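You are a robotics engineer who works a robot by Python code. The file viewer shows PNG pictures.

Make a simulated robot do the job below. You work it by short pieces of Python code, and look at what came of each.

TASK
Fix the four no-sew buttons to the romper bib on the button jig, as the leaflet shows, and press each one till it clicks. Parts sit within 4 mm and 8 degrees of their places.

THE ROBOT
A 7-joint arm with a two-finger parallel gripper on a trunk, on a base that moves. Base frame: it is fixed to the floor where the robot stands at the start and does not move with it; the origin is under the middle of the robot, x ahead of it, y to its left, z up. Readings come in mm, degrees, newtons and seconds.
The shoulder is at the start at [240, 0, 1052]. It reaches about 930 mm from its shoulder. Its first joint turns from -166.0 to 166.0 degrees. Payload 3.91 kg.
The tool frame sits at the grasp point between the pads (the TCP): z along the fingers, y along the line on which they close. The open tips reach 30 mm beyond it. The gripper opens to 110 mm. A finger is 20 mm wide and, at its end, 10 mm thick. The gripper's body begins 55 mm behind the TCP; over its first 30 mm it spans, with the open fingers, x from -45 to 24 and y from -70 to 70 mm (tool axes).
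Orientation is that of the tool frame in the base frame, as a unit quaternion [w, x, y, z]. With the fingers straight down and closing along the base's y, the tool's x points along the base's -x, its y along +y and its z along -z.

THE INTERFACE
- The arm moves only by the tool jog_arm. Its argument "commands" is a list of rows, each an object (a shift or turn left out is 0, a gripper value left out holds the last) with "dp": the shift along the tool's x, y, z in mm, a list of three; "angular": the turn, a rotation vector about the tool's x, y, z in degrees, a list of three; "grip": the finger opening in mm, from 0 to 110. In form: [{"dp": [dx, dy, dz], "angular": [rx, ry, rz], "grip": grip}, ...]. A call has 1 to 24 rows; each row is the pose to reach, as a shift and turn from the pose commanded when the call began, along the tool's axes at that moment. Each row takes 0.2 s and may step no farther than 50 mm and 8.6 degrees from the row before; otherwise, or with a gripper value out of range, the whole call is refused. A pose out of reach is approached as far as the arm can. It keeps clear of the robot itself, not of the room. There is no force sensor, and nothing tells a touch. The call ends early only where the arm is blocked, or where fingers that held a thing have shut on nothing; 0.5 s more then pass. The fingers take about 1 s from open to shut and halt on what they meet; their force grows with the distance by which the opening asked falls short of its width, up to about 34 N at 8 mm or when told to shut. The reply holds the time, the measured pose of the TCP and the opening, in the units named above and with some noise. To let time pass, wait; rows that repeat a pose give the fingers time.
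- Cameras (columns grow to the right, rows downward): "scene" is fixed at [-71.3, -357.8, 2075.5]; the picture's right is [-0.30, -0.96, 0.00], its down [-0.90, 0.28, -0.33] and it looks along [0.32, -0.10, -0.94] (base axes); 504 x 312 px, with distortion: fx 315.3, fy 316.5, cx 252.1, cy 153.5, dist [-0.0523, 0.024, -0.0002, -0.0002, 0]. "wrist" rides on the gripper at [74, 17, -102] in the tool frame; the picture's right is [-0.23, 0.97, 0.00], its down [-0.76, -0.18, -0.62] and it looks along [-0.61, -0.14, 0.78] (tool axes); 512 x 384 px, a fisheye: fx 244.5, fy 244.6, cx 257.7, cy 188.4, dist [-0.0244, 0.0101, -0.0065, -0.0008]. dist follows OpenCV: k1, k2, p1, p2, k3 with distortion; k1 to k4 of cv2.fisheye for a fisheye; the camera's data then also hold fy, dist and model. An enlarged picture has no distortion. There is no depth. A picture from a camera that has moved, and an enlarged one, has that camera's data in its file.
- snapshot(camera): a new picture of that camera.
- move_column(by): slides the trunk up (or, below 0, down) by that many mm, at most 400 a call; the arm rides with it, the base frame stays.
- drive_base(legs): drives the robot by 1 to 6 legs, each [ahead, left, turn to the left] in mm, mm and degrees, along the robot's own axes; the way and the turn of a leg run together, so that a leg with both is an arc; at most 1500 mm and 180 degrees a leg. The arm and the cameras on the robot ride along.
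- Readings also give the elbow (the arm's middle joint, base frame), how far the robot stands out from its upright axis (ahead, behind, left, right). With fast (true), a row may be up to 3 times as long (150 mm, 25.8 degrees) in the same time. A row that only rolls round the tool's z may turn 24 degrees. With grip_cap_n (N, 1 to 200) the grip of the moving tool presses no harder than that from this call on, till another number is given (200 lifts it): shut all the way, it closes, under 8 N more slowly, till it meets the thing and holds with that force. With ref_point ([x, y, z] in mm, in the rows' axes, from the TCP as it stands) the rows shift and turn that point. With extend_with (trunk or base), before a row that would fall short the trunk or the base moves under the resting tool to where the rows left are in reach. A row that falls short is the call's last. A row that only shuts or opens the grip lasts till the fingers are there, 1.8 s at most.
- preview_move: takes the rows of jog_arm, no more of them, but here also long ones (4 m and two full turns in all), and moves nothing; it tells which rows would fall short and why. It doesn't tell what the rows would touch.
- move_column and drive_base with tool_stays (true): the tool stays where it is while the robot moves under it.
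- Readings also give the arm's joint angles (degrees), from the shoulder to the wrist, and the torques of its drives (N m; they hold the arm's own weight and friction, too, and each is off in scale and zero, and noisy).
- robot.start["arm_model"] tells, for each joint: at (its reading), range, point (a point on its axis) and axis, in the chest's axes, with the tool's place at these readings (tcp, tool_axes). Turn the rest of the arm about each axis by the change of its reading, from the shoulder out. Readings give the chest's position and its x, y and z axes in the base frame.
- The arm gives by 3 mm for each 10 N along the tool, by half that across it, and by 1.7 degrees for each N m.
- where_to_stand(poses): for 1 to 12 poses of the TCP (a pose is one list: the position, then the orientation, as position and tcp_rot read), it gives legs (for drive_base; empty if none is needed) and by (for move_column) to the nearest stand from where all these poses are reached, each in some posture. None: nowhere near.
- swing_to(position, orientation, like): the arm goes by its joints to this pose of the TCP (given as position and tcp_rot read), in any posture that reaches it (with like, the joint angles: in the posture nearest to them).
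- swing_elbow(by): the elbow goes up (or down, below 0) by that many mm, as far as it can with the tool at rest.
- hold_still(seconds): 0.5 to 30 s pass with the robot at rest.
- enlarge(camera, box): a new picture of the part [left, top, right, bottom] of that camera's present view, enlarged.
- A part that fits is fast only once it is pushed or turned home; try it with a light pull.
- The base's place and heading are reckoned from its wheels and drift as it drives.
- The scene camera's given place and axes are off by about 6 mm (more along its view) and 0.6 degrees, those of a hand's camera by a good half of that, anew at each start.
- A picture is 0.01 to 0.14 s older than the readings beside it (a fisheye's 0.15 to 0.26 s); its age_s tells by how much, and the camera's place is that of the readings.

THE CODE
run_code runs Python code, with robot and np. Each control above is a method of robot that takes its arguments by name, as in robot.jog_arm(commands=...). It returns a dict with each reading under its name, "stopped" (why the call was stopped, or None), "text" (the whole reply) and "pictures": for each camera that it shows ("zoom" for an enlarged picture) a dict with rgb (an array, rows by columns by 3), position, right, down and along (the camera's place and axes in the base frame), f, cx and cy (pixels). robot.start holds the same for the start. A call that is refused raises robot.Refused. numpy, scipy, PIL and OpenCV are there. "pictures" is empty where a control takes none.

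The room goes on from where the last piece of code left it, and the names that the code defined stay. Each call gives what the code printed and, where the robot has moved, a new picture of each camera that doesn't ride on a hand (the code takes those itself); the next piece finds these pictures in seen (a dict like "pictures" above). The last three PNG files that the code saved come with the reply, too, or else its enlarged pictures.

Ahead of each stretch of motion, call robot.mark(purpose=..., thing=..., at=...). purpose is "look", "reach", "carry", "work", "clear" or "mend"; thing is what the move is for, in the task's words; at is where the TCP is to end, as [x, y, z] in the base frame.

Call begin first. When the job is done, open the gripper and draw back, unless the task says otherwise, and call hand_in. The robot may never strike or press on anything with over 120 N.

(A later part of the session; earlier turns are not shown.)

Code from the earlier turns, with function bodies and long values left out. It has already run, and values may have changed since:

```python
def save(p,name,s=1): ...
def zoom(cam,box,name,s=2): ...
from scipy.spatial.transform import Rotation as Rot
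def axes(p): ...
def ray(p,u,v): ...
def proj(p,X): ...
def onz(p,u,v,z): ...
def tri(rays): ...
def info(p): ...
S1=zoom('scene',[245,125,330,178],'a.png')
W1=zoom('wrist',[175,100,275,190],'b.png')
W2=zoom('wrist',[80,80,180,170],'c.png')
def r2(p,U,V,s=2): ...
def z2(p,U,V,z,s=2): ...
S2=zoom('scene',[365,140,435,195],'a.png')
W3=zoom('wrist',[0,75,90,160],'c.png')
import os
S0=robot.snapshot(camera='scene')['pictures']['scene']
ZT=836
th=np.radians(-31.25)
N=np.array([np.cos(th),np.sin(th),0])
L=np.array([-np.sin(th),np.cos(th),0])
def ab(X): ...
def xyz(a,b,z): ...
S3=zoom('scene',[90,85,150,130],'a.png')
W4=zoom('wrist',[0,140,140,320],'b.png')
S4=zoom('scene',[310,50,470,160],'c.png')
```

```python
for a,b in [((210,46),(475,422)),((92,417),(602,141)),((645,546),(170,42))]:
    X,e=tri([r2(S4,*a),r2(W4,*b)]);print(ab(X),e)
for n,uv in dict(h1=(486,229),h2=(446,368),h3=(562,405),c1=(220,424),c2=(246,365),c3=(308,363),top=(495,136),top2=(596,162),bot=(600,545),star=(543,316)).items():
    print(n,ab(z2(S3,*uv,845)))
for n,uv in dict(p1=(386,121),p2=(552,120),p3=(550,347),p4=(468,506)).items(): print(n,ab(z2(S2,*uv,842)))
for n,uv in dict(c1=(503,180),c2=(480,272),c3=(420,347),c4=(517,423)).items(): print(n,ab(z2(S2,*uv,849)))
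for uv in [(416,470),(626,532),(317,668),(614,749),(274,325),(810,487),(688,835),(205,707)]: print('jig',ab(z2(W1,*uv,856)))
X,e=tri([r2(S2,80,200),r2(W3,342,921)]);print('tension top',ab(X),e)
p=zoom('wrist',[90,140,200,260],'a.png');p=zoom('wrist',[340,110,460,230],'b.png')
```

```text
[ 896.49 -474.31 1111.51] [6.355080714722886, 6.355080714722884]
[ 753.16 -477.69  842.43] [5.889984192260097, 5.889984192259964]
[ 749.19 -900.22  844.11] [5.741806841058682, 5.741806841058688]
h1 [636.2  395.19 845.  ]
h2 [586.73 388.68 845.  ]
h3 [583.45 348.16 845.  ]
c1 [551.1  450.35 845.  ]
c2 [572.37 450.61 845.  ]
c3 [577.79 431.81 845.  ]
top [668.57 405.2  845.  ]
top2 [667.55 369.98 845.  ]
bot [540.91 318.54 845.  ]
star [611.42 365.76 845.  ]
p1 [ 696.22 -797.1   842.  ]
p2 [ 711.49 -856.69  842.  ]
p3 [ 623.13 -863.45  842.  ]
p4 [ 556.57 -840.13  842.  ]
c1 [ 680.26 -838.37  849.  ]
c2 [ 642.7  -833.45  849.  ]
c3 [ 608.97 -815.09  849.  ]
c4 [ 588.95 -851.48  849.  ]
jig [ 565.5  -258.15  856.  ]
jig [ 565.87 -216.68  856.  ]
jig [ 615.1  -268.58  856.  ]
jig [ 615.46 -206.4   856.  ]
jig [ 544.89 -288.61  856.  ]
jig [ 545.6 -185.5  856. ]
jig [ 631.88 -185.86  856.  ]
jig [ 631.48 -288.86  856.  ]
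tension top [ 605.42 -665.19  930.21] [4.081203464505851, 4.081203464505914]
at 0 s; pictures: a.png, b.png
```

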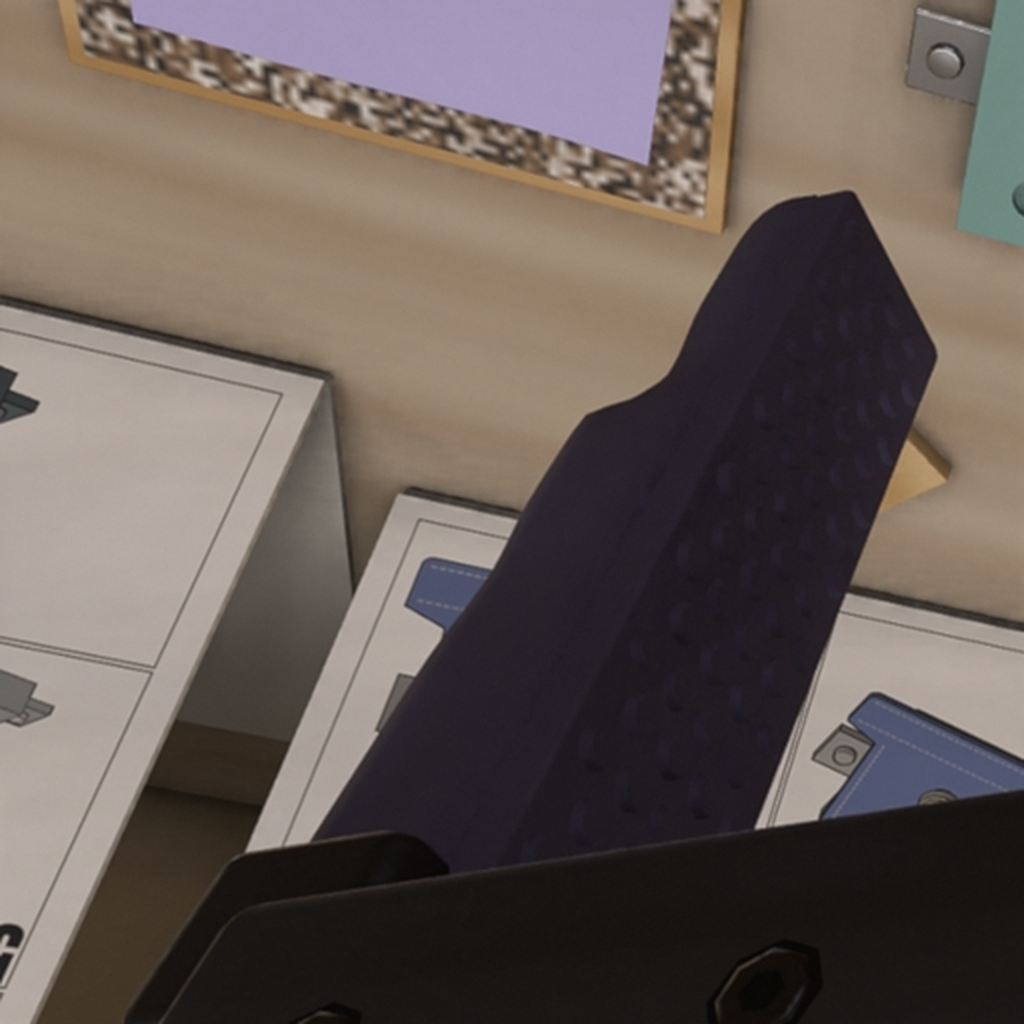

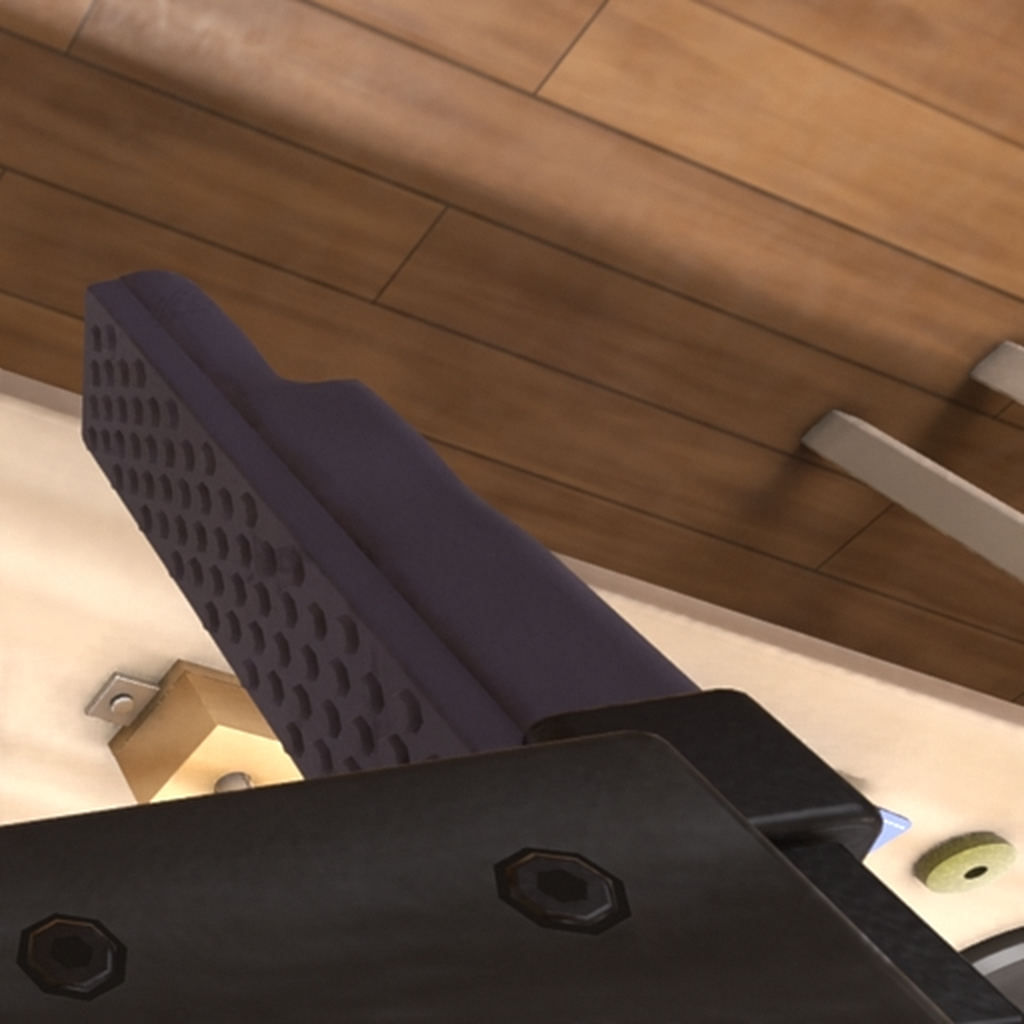

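```python
def q2R(q): return Rot.from_quat([q[1],q[2],q[3],q[0]]).as_matrix()
def R2q(R):
    x,y,z,w=Rot.from_matrix(R).as_quat(); return [float(w),float(x),float(y),float(z)]
def Rdown(yaw):  # yaw in deg relative to bench normal
    return Rot.from_euler('z',th+np.radians(yaw)).as_matrix()@np.diag([-1.,1,-1])
rr=robot.enlarge(camera='wrist',box=[140,140,220,220]); print(rr['text']); F1=rr['pictures']['zoom']; save(F1,'a.png',2)
rr=robot.enlarge(camera='wrist',box=[330,100,400,170]); F2=rr['pictures']['zoom']; save(F2,'b.png',2)
print(rr.keys())
poses=[list(xyz(711,-857,870))+R2q(Rdown(0)),list(xyz(565,-216,890))+R2q(Rdown(0))]
print(robot.where_to_stand(poses=[[float(x) for x in p] for p in poses])['text'])
def leg_to(cur,tx,ty,hd):
    x,y,h=cur; dth=np.radians(hd-h)
    d=np.array([tx-x,ty-y]); ang=-(np.radians(h)+dth/2)
    c,s=np.cos(ang),np.sin(ang); v=np.array([c*d[0]-s*d[1],s*d[0]+c*d[1]])/np.sinc(dth/2/np.pi)
    return [float(v[0]),float(v[1]),float(hd-h)]
T=xyz(20,-390,0); leg=leg_to(robot.start['robot x, y, heading'],T[0],T[1],-31.25); print(leg)
def mark(purpose,thing,at): robot.mark(purpose=purpose,thing=thing,at=[float(x) for x in at])
mark('reach','first button pin on the mat',xyz(556,-840,875))
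last=robot.drive_base(legs=[leg]); print(last['text'])
```

```text
5.53 times; it has an f, cx and cy of its own
dict_keys(['stopped', 'text', '5.26 times; it has an f, cx and cy of its own', 'pictures'])
legs: [[-150.0, -525.0, 0.0]]
by: 0.0
[-89.54167578595819, -381.4734650186191, -31.45]
clock: 3.6
position: [-189.9, -814.1, 1156.5]
tcp_rot: [-0.001, 0.274, 0.962, 0.0]
grip_width: 110.2
joint angles: [29.5, 116.2, 61.9, 101.7, 56.8, 109.0, 36.6]
joint torques: [-0.87, 12.03, -7.52, -2.44, 0.02, -0.25, -0.04]
elbow: [140.7, -757.4, 1226.4]
trunk travel left (down, up): [-567.0, 115.0]
robot x, y, heading: [-190.0, -339.8, -31.8]
stands out: [570.0, 340.0, 340.0, 475.0]
chest position: [-70.4, -413.2, 1050.4]
chest axes: [[0.8517, -0.5241, -0.0001], [0.5241, 0.8517, -0.0004], [0.0003, 0.0003, 1.0]]
at 4 s; pictures: scene, a.png, b.png
```

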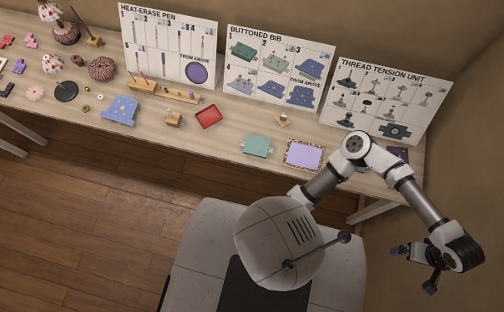

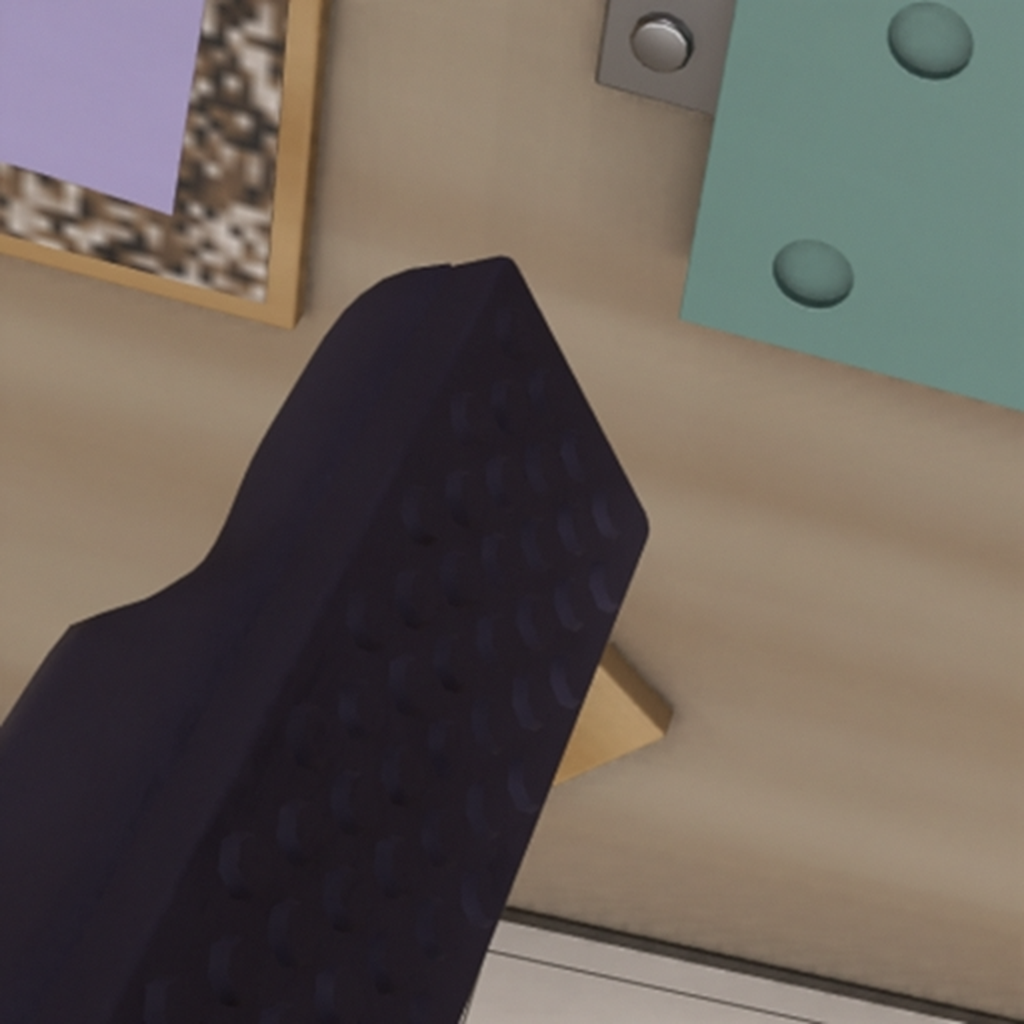

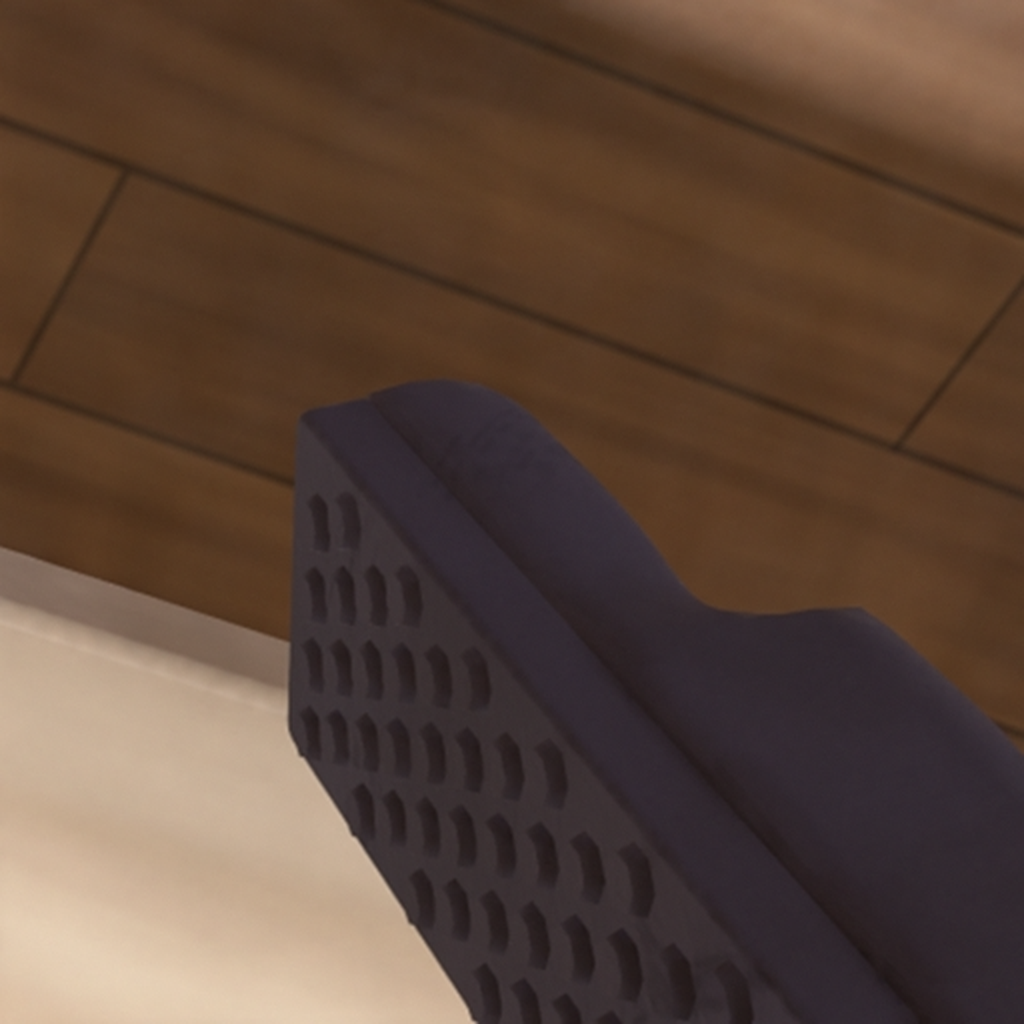

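```python
S5=zoom('scene',[90,85,160,132],'a.png')
S6=zoom('scene',[225,125,290,170],'b.png')
r=robot.snapshot(camera='wrist'); print(r['text']); W0b=r['pictures']['wrist']; save(W0b,'c.png',2)
for i in range(4):
    r=robot.snapshot(camera='wrist'); p=r['pictures']['wrist']; print(p['position'],p['right'].tolist(),p['along'].tolist())
```

```text
taken
[-244.1 -761.2 1257.5] [0.7044, 0.7098, 0.0016] [0.4427, -0.4375, -0.7827]
[-244.1 -761.2 1257.5] [0.7044, 0.7098, 0.0016] [0.4427, -0.4375, -0.7827]
[-244.1 -761.2 1257.5] [0.7044, 0.7098, 0.0016] [0.4427, -0.4375, -0.7827]
[-244.1 -761.2 1257.5] [0.7044, 0.7098, 0.0016] [0.4427, -0.4375, -0.7827]
at 4 s; pictures: a.png, b.png, c.png
```

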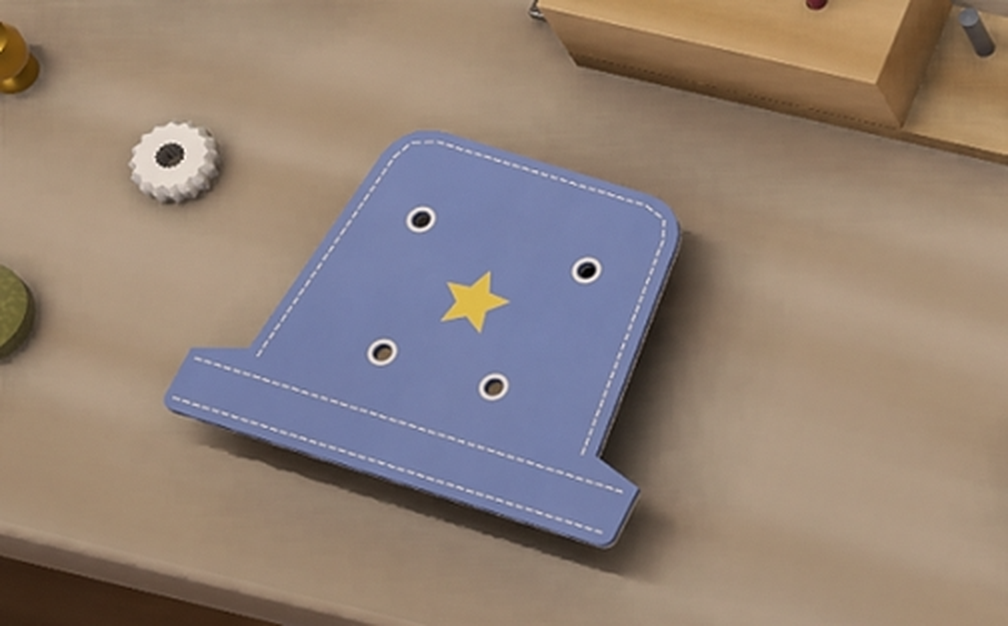

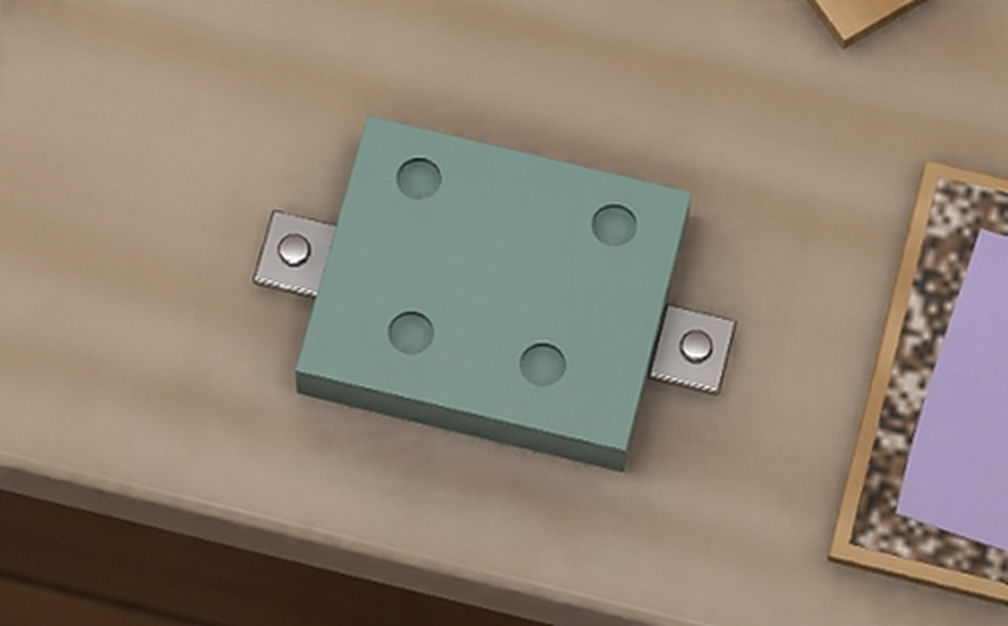

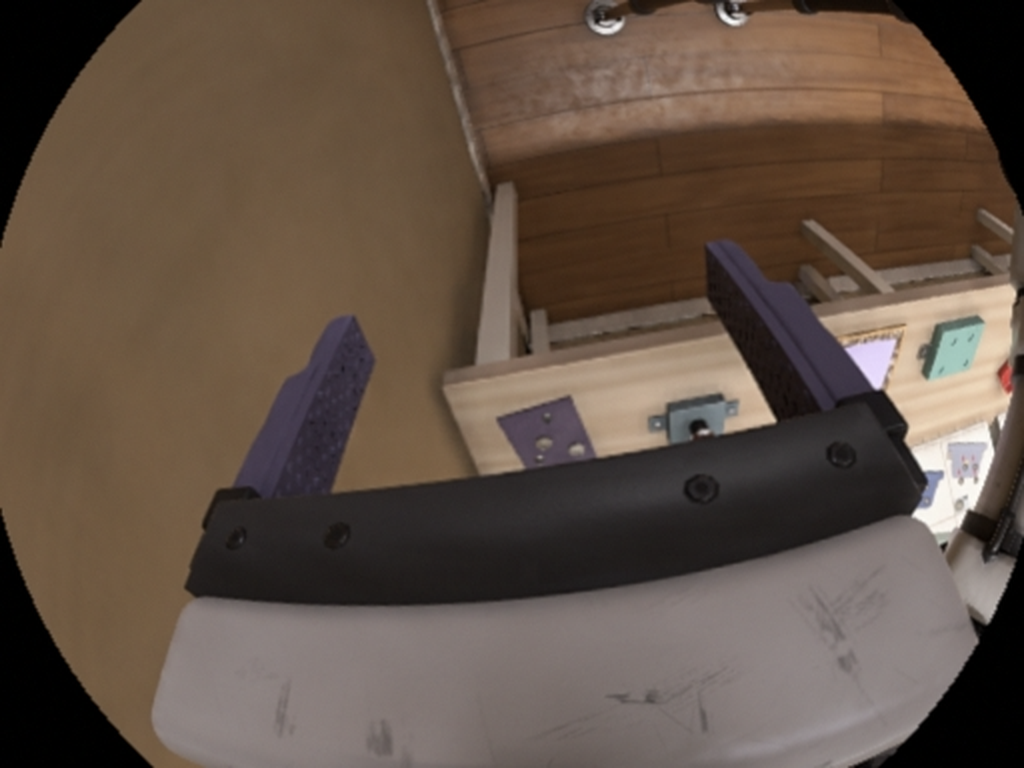

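```python
def zoomat(cam,X,half,name=None,s=2):
    p0=robot.snapshot(camera=cam)['pictures'][cam]
    u,v=proj(p0,X)[0]; H,W=p0['rgb'].shape[:2]
    hv=half if cam=='wrist' else half*H/W
    box=[int(max(0,round(u-half))),int(max(0,round(v-hv))),int(min(W,round(u+half))),int(min(H,round(v+hv)))]
    p=robot.enlarge(camera=cam,box=box)['pictures']['zoom']
    if name: save(p,name,s)
    return p
W5=zoomat('wrist',xyz(590,-840,842),40,'a.png')
W6=zoomat('wrist',xyz(590,-237,856),24,'b.png')
for rd,p in [(robot.start,F1),(last,W5)]:
    R=q2R(rd['tcp_rot']); print((R.T@(p['position']-np.array(rd['position']))).round(2).tolist(), (R.T@axes(p)).round(4).tolist())
R=q2R(robot.start['tcp_rot']);P=np.array(robot.start['position'])
for p,uv in [(F1,(510,253)),(F1,(651,528)),(F2,(299,412)),(F2,(288,730))]:
    o,d=r2(p,*uv); o=R.T@(o-P); d=R.T@d; print(o+d*(30-o[2])/d[2])
```

```text
[76.04, 18.35, -100.76] [[-0.226, -0.7615, -0.6075], [0.9741, -0.1762, -0.1416], [0.0007, -0.6238, 0.7816]]
[74.13, 16.35, -100.87] [[-0.2247, -0.7613, -0.6082], [0.9744, -0.1772, -0.1382], [-0.0026, -0.6237, 0.7816]]
[ 11.49 -50.33  30.  ]
[ -8.16 -50.4   30.  ]
[11.49 61.87 30.  ]
[-7.81 61.83 30.  ]
at 4 s; pictures: a.png, b.png
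```

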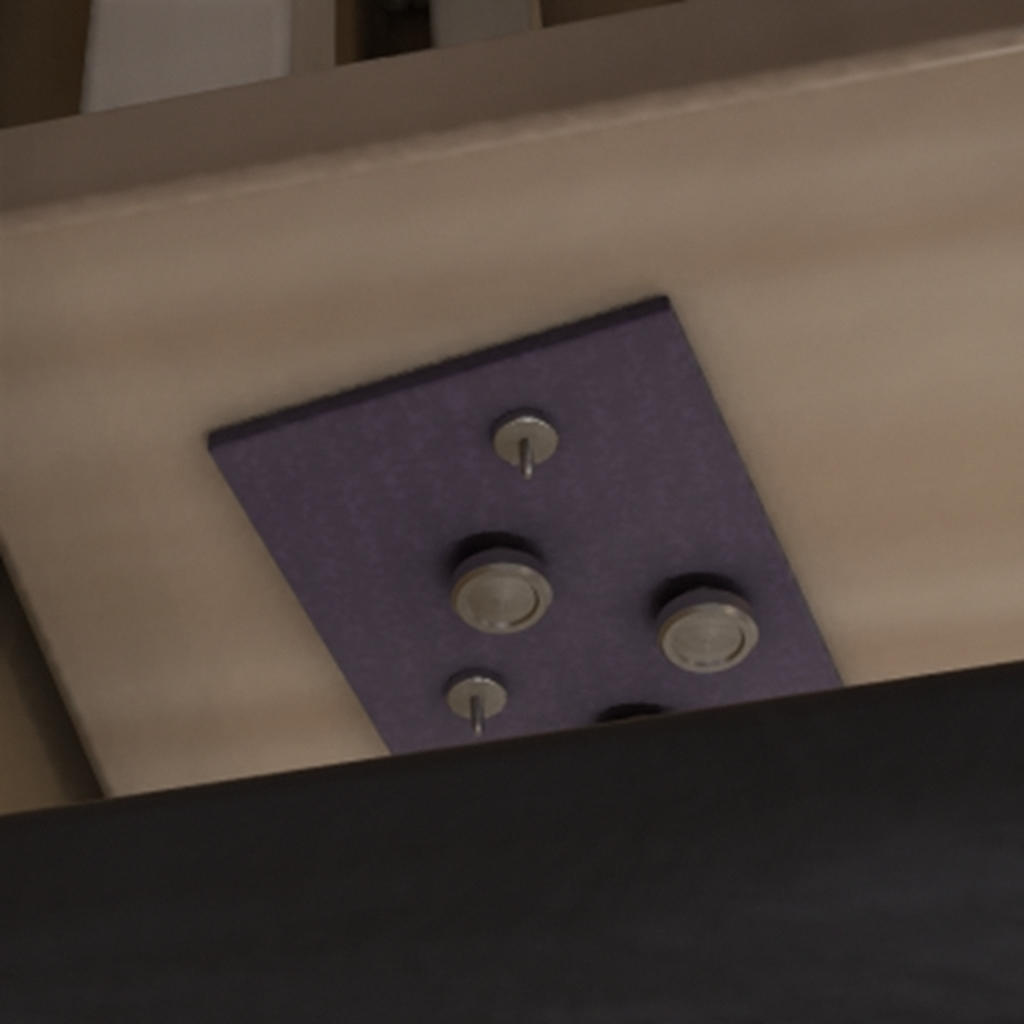

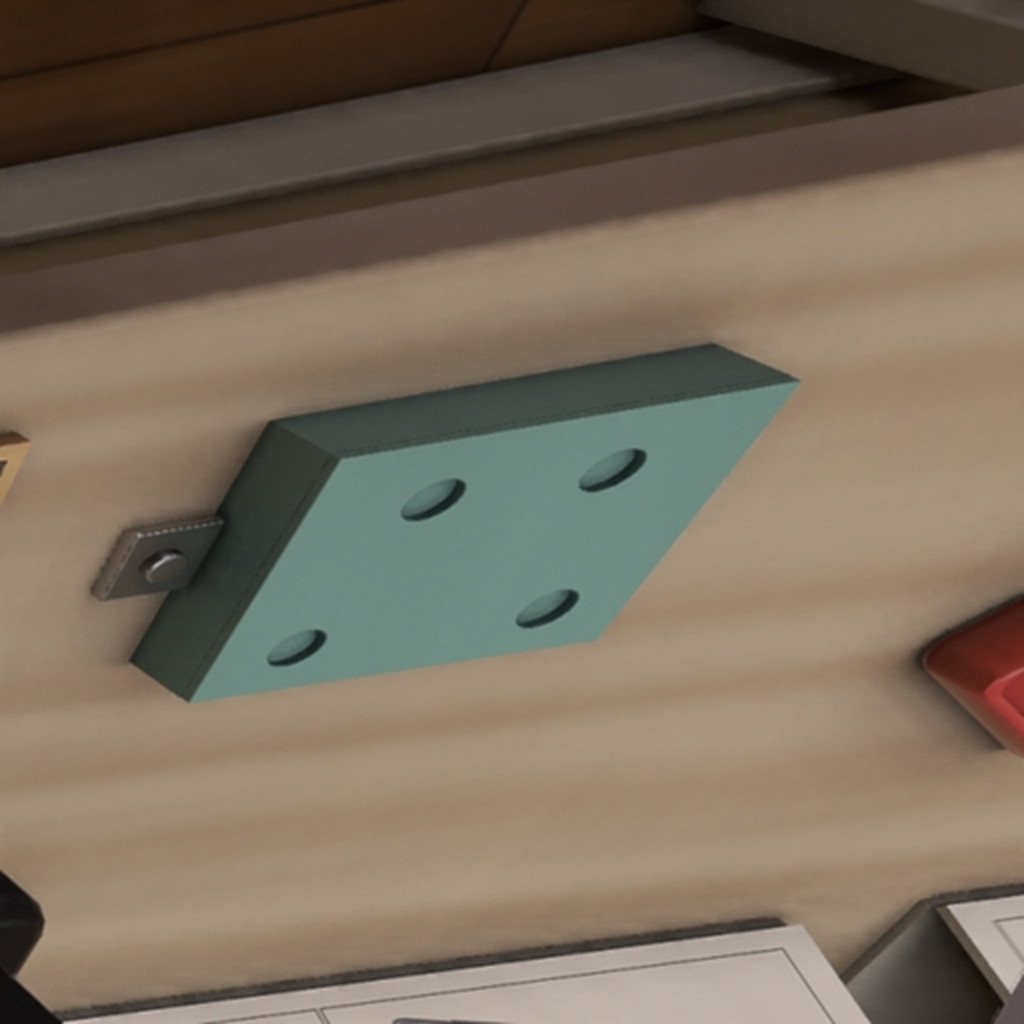

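```python
from scipy.spatial.transform import Slerp
from scipy.ndimage import gaussian_filter1d
for a,b in [((416,470),(433,499)),((626,532),(612,469)),((317,668),(296,647)),((614,749),(547,608)),((274,325),(341,459)),((293,282),(270,421))]:
    X,e=tri([r2(W1,*a),r2(W6,*b)]);print(ab(X),e)
print(ab(z2(W5,526,441,842)))
cmdP=np.array(last['position'],float); cmdR=Rdown(-0.5); cmdG=110.
LOG=[]
def plan(wps,step=42,astep=7.5,blend=0,nmin=2,grip=None,gfrac=(0,0.8)):
    Ps=[cmdP]+[np.array(w[0],float) for w in wps]; Rs=[cmdR]+[w[1] for w in wps]
    RR=Rot.from_matrix(np.array(Rs))
    seg=[max(np.linalg.norm(Ps[i+1]-Ps[i])/step,np.degrees((RR[i].inv()*RR[i+1]).magnitude())/astep,1e-4) for i in range(len(wps))]
    s=np.r_[0,np.cumsum(seg)]; ss=np.linspace(0,s[-1],601)
    P=np.array([np.interp(ss,s,[p[k] for p in Ps]) for k in range(3)]).T
    if blend:
        sg=blend/step/(ss[1]-ss[0]); Pe=np.vstack([2*P[0]-P[:0:-1],P,2*P[-1]-P[-2::-1]]); P=gaussian_filter1d(Pe,sg,axis=0)[600:1201]
    n=nmin
    while True:
        v=np.minimum(1,np.minimum(np.arange(n)+.6,n-np.arange(n)-.4)/2.2)
        if v.sum()>=s[-1]: break
        n+=1
    u=np.cumsum(v)/v.sum()*s[-1]; u[-1]=s[-1]; sl=Slerp(s,RR); out=[]
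    for i,x in enumerate(u):
        p=np.array([np.interp(x,ss,P[:,k]) for k in range(3)]); g=None
        if grip is not None and (i+1)/n>gfrac[0]: g=grip
        out.append((p,sl(min(x,s[-1])).as_matrix(),g))
    out[-1]=(Ps[-1],Rs[-1],out[-1][2])
    return out
def rows_of(pl):
    rows=[]
    for p,R,g in pl:
        r={'dp':[float(x) for x in cmdR.T@(p-cmdP)],'angular':[float(x) for x in Rot.from_matrix(cmdR.T@R).as_rotvec(degrees=True)]}
        if g is not None: r['grip']=float(g)
        rows.append(r)
    return rows
def run(pl,**kw):
    global cmdP,cmdR,cmdG,last
    for i in range(0,len(pl),24):
        part=pl[i:i+24]
        last=robot.jog_arm(commands=rows_of(part),**kw)
        cmdP,cmdR=part[-1][0].copy(),part[-1][1].copy()
        for _,_,g in part:
            if g is not None: cmdG=g
        LOG.append((cmdP.copy(),cmdR.copy(),{k:v for k,v in last.items() if k!='pictures'}))
        status()
        if last['stopped']: print('STOPPED',last['text']); return False
    return True
def status():
    print('t',last['clock'],'cmd',ab(cmdP),'meas-cmd',ab(np.array(last['position'])-cmdP),'rot',Rot.from_matrix(cmdR.T@q2R(last['tcp_rot'])).as_rotvec(degrees=True),'grip',last['grip_width'],'q',last['joint angles'],'tq',last['joint torques'],'col',last['trunk travel left (down, up)'])
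def move(wps,kw={},**k): return run(plan(wps,**k),**kw)
pl=plan([(xyz(545,-840,965),Rdown(0))],grip=80)
print(len(pl),robot.preview_move(commands=rows_of(pl))['text'])
```

```text
[ 562.3  -258.57  868.63] [3.2870729712007476, 3.2870729712005913]
[ 562.47 -218.26  868.85] [3.2274755606877443, 3.227475560687817]
[ 610.97 -268.73  867.99] [3.287493660863372, 3.287493660863111]
[ 611.13 -208.21  868.45] [3.3861639669027674, 3.3861639669027337]
[ 542.52 -288.26  868.37] [3.4142929391469417, 3.414292939146906]
[ 542.44 -288.51  849.  ] [3.3167003937616264, 3.31670039376165]
[ 577.83 -831.84  842.  ]
11 every row is in reach
at 4 s; pictures: scene
```

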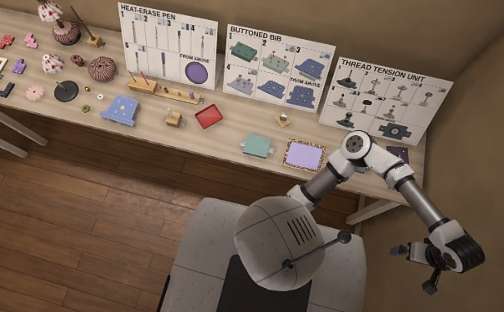

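```python
mark('reach','first button pin on the mat',xyz(568,-832,885))
move([(xyz(555,-832,970),Rdown(0))],grip=80)
VIEWS={}
def view(name):
    p=robot.snapshot(camera='wrist')['pictures']['wrist']
    VIEWS[name]=dict(P=cmdP.copy(),R=cmdR.copy(),rd={k:v for k,v in last.items() if k!='pictures'},pic=p)
    print('cam in cmd tool',cmdR.T@(p['position']-cmdP),(cmdR.T@axes(p)).round(4).tolist())
    return p
p=view('m1'); save(p,'a.png',2)
M1a=zoomat('wrist',xyz(585,-830,853),42,'b.png')
M1b=zoomat('wrist',xyz(670,-830,853),42,'c.png')
```

```text
t 6.3 cmd [ 555. -832.  970.] meas-cmd [ 0.36 -0.71 -1.3 ] rot [-0.3   0.2  -0.15] grip 80.1 q [8.2, 100.5, 82.4, 92.4, 78.9, 97.1, 77.6] tq [-1.01, 17.92, -8.59, -0.49, 0.1, -0.17, -0.09] col [-567.0, 115.0]
cam in cmd tool [  72.83   15.82 -101.  ] [[-0.2249, -0.7647, -0.6039], [0.9744, -0.1781, -0.1373], [-0.0026, -0.6193, 0.7851]]
at 6 s; pictures: scene, a.png, b.png, c.png
```

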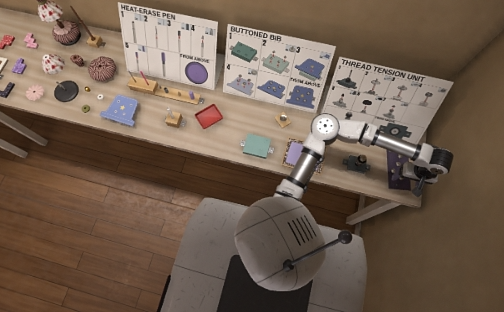

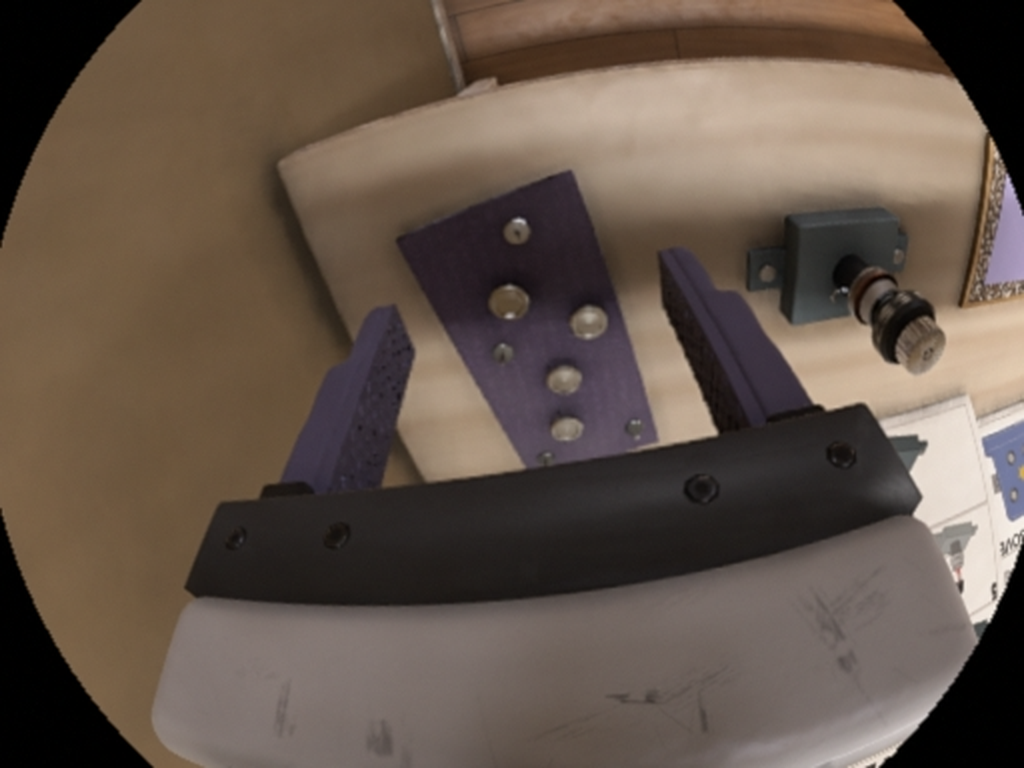

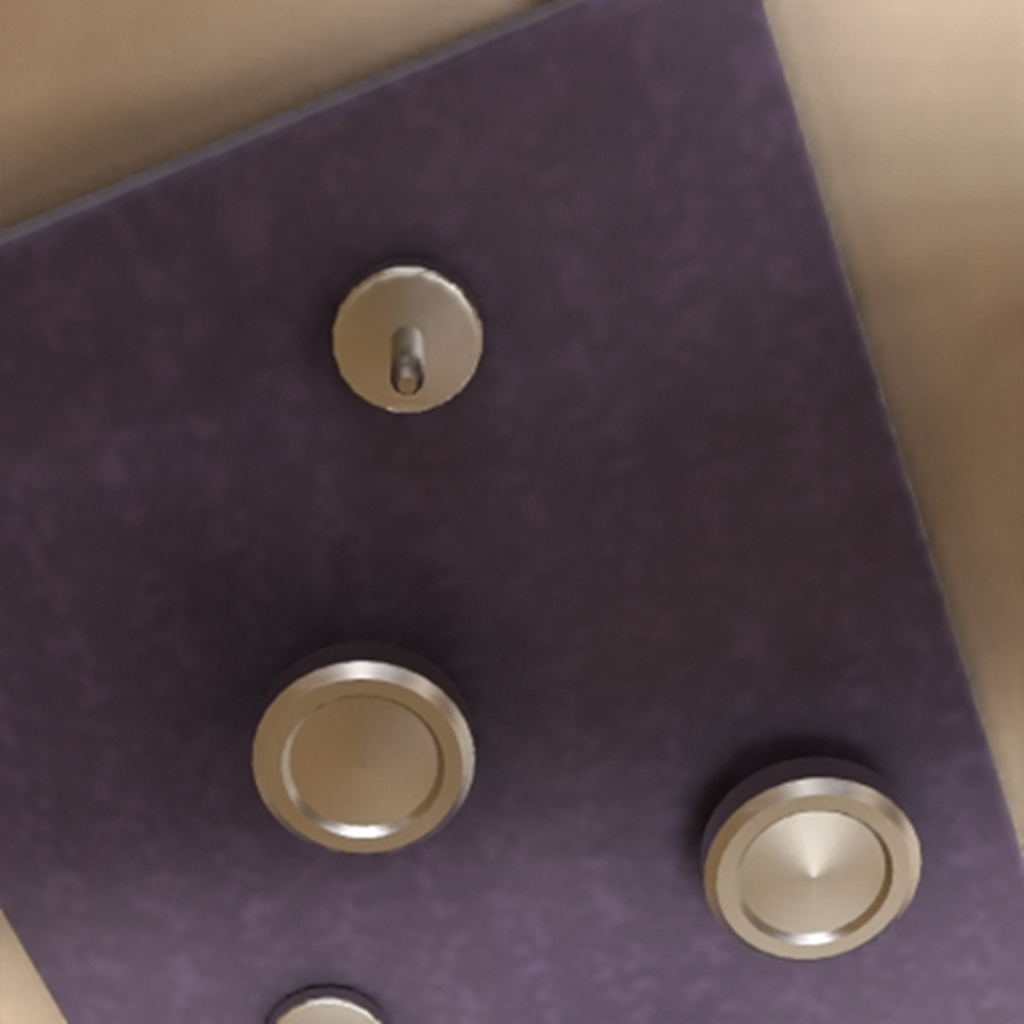

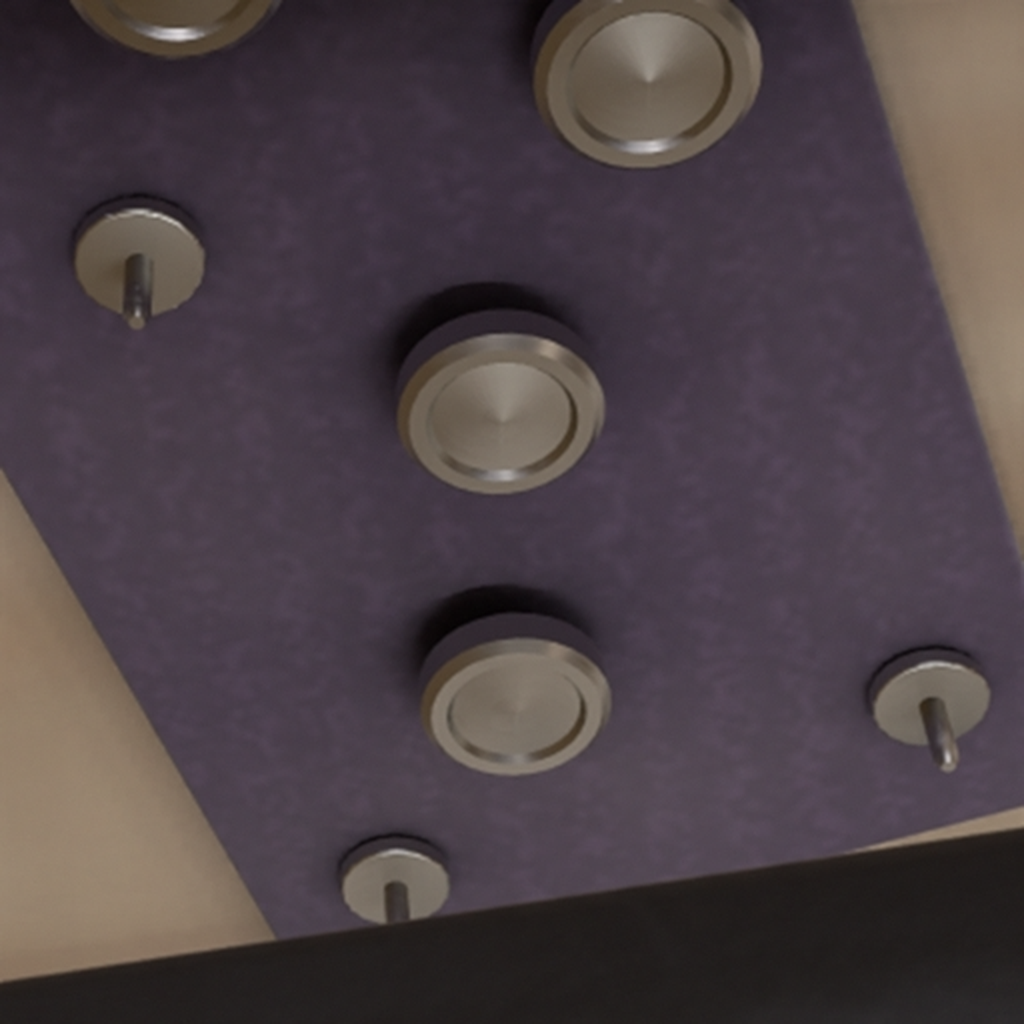

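```python
for n,a,pb,b in [('p4',(526,441),M1a,(407.5,342)),('p4tip',(528,477),M1a,(407,385)),('c4',(502,597),M1a,(364,762)),('c3',(708,638),M1a,(813,876)),('p3',(477,697),M1b,(140,264)),('p3tip',(478,735),M1b,(136,322))]:
    X,e=tri([r2(W5,*a),r2(pb,*b)]);print(n,ab(X),e)
print(np.linalg.norm(z2(M1a,332,340,854)-z2(M1a,484,340,854)),np.linalg.norm(z2(M1a,252,755,860)-z2(M1a,475,755,860)),np.linalg.norm(z2(M1a,391,360,858)-z2(M1a,425,360,858)))
F3=zoom('wrist',[165,135,235,205],'a.png');F4=zoom('wrist',[305,105,375,175],'b.png')
M1c=zoom('wrist',[130,70,330,240],'c.png')
```

```text
p4 [ 564.22 -831.84  856.35] [1.8825176529159606, 1.882517652916056]
p4tip [ 563.79 -831.89  866.2 ] [1.838359779986855, 1.8383597799868843]
c4 [ 597.62 -843.38  862.15] [1.919197633121912, 1.919197633122186]
c3 [ 620.93 -807.1   858.67] [1.579875597133376, 1.5798755971334437]
p3 [ 631.27 -854.91  855.74] [1.953968862715756, 1.9539688627156717]
p3tip [ 629.3  -854.69  867.28] [1.8619225437909246, 1.8619225437906504]
12.407132013151443 19.591654464477887 2.736873802420332
at 6 s; pictures: a.png, b.png, c.png
```

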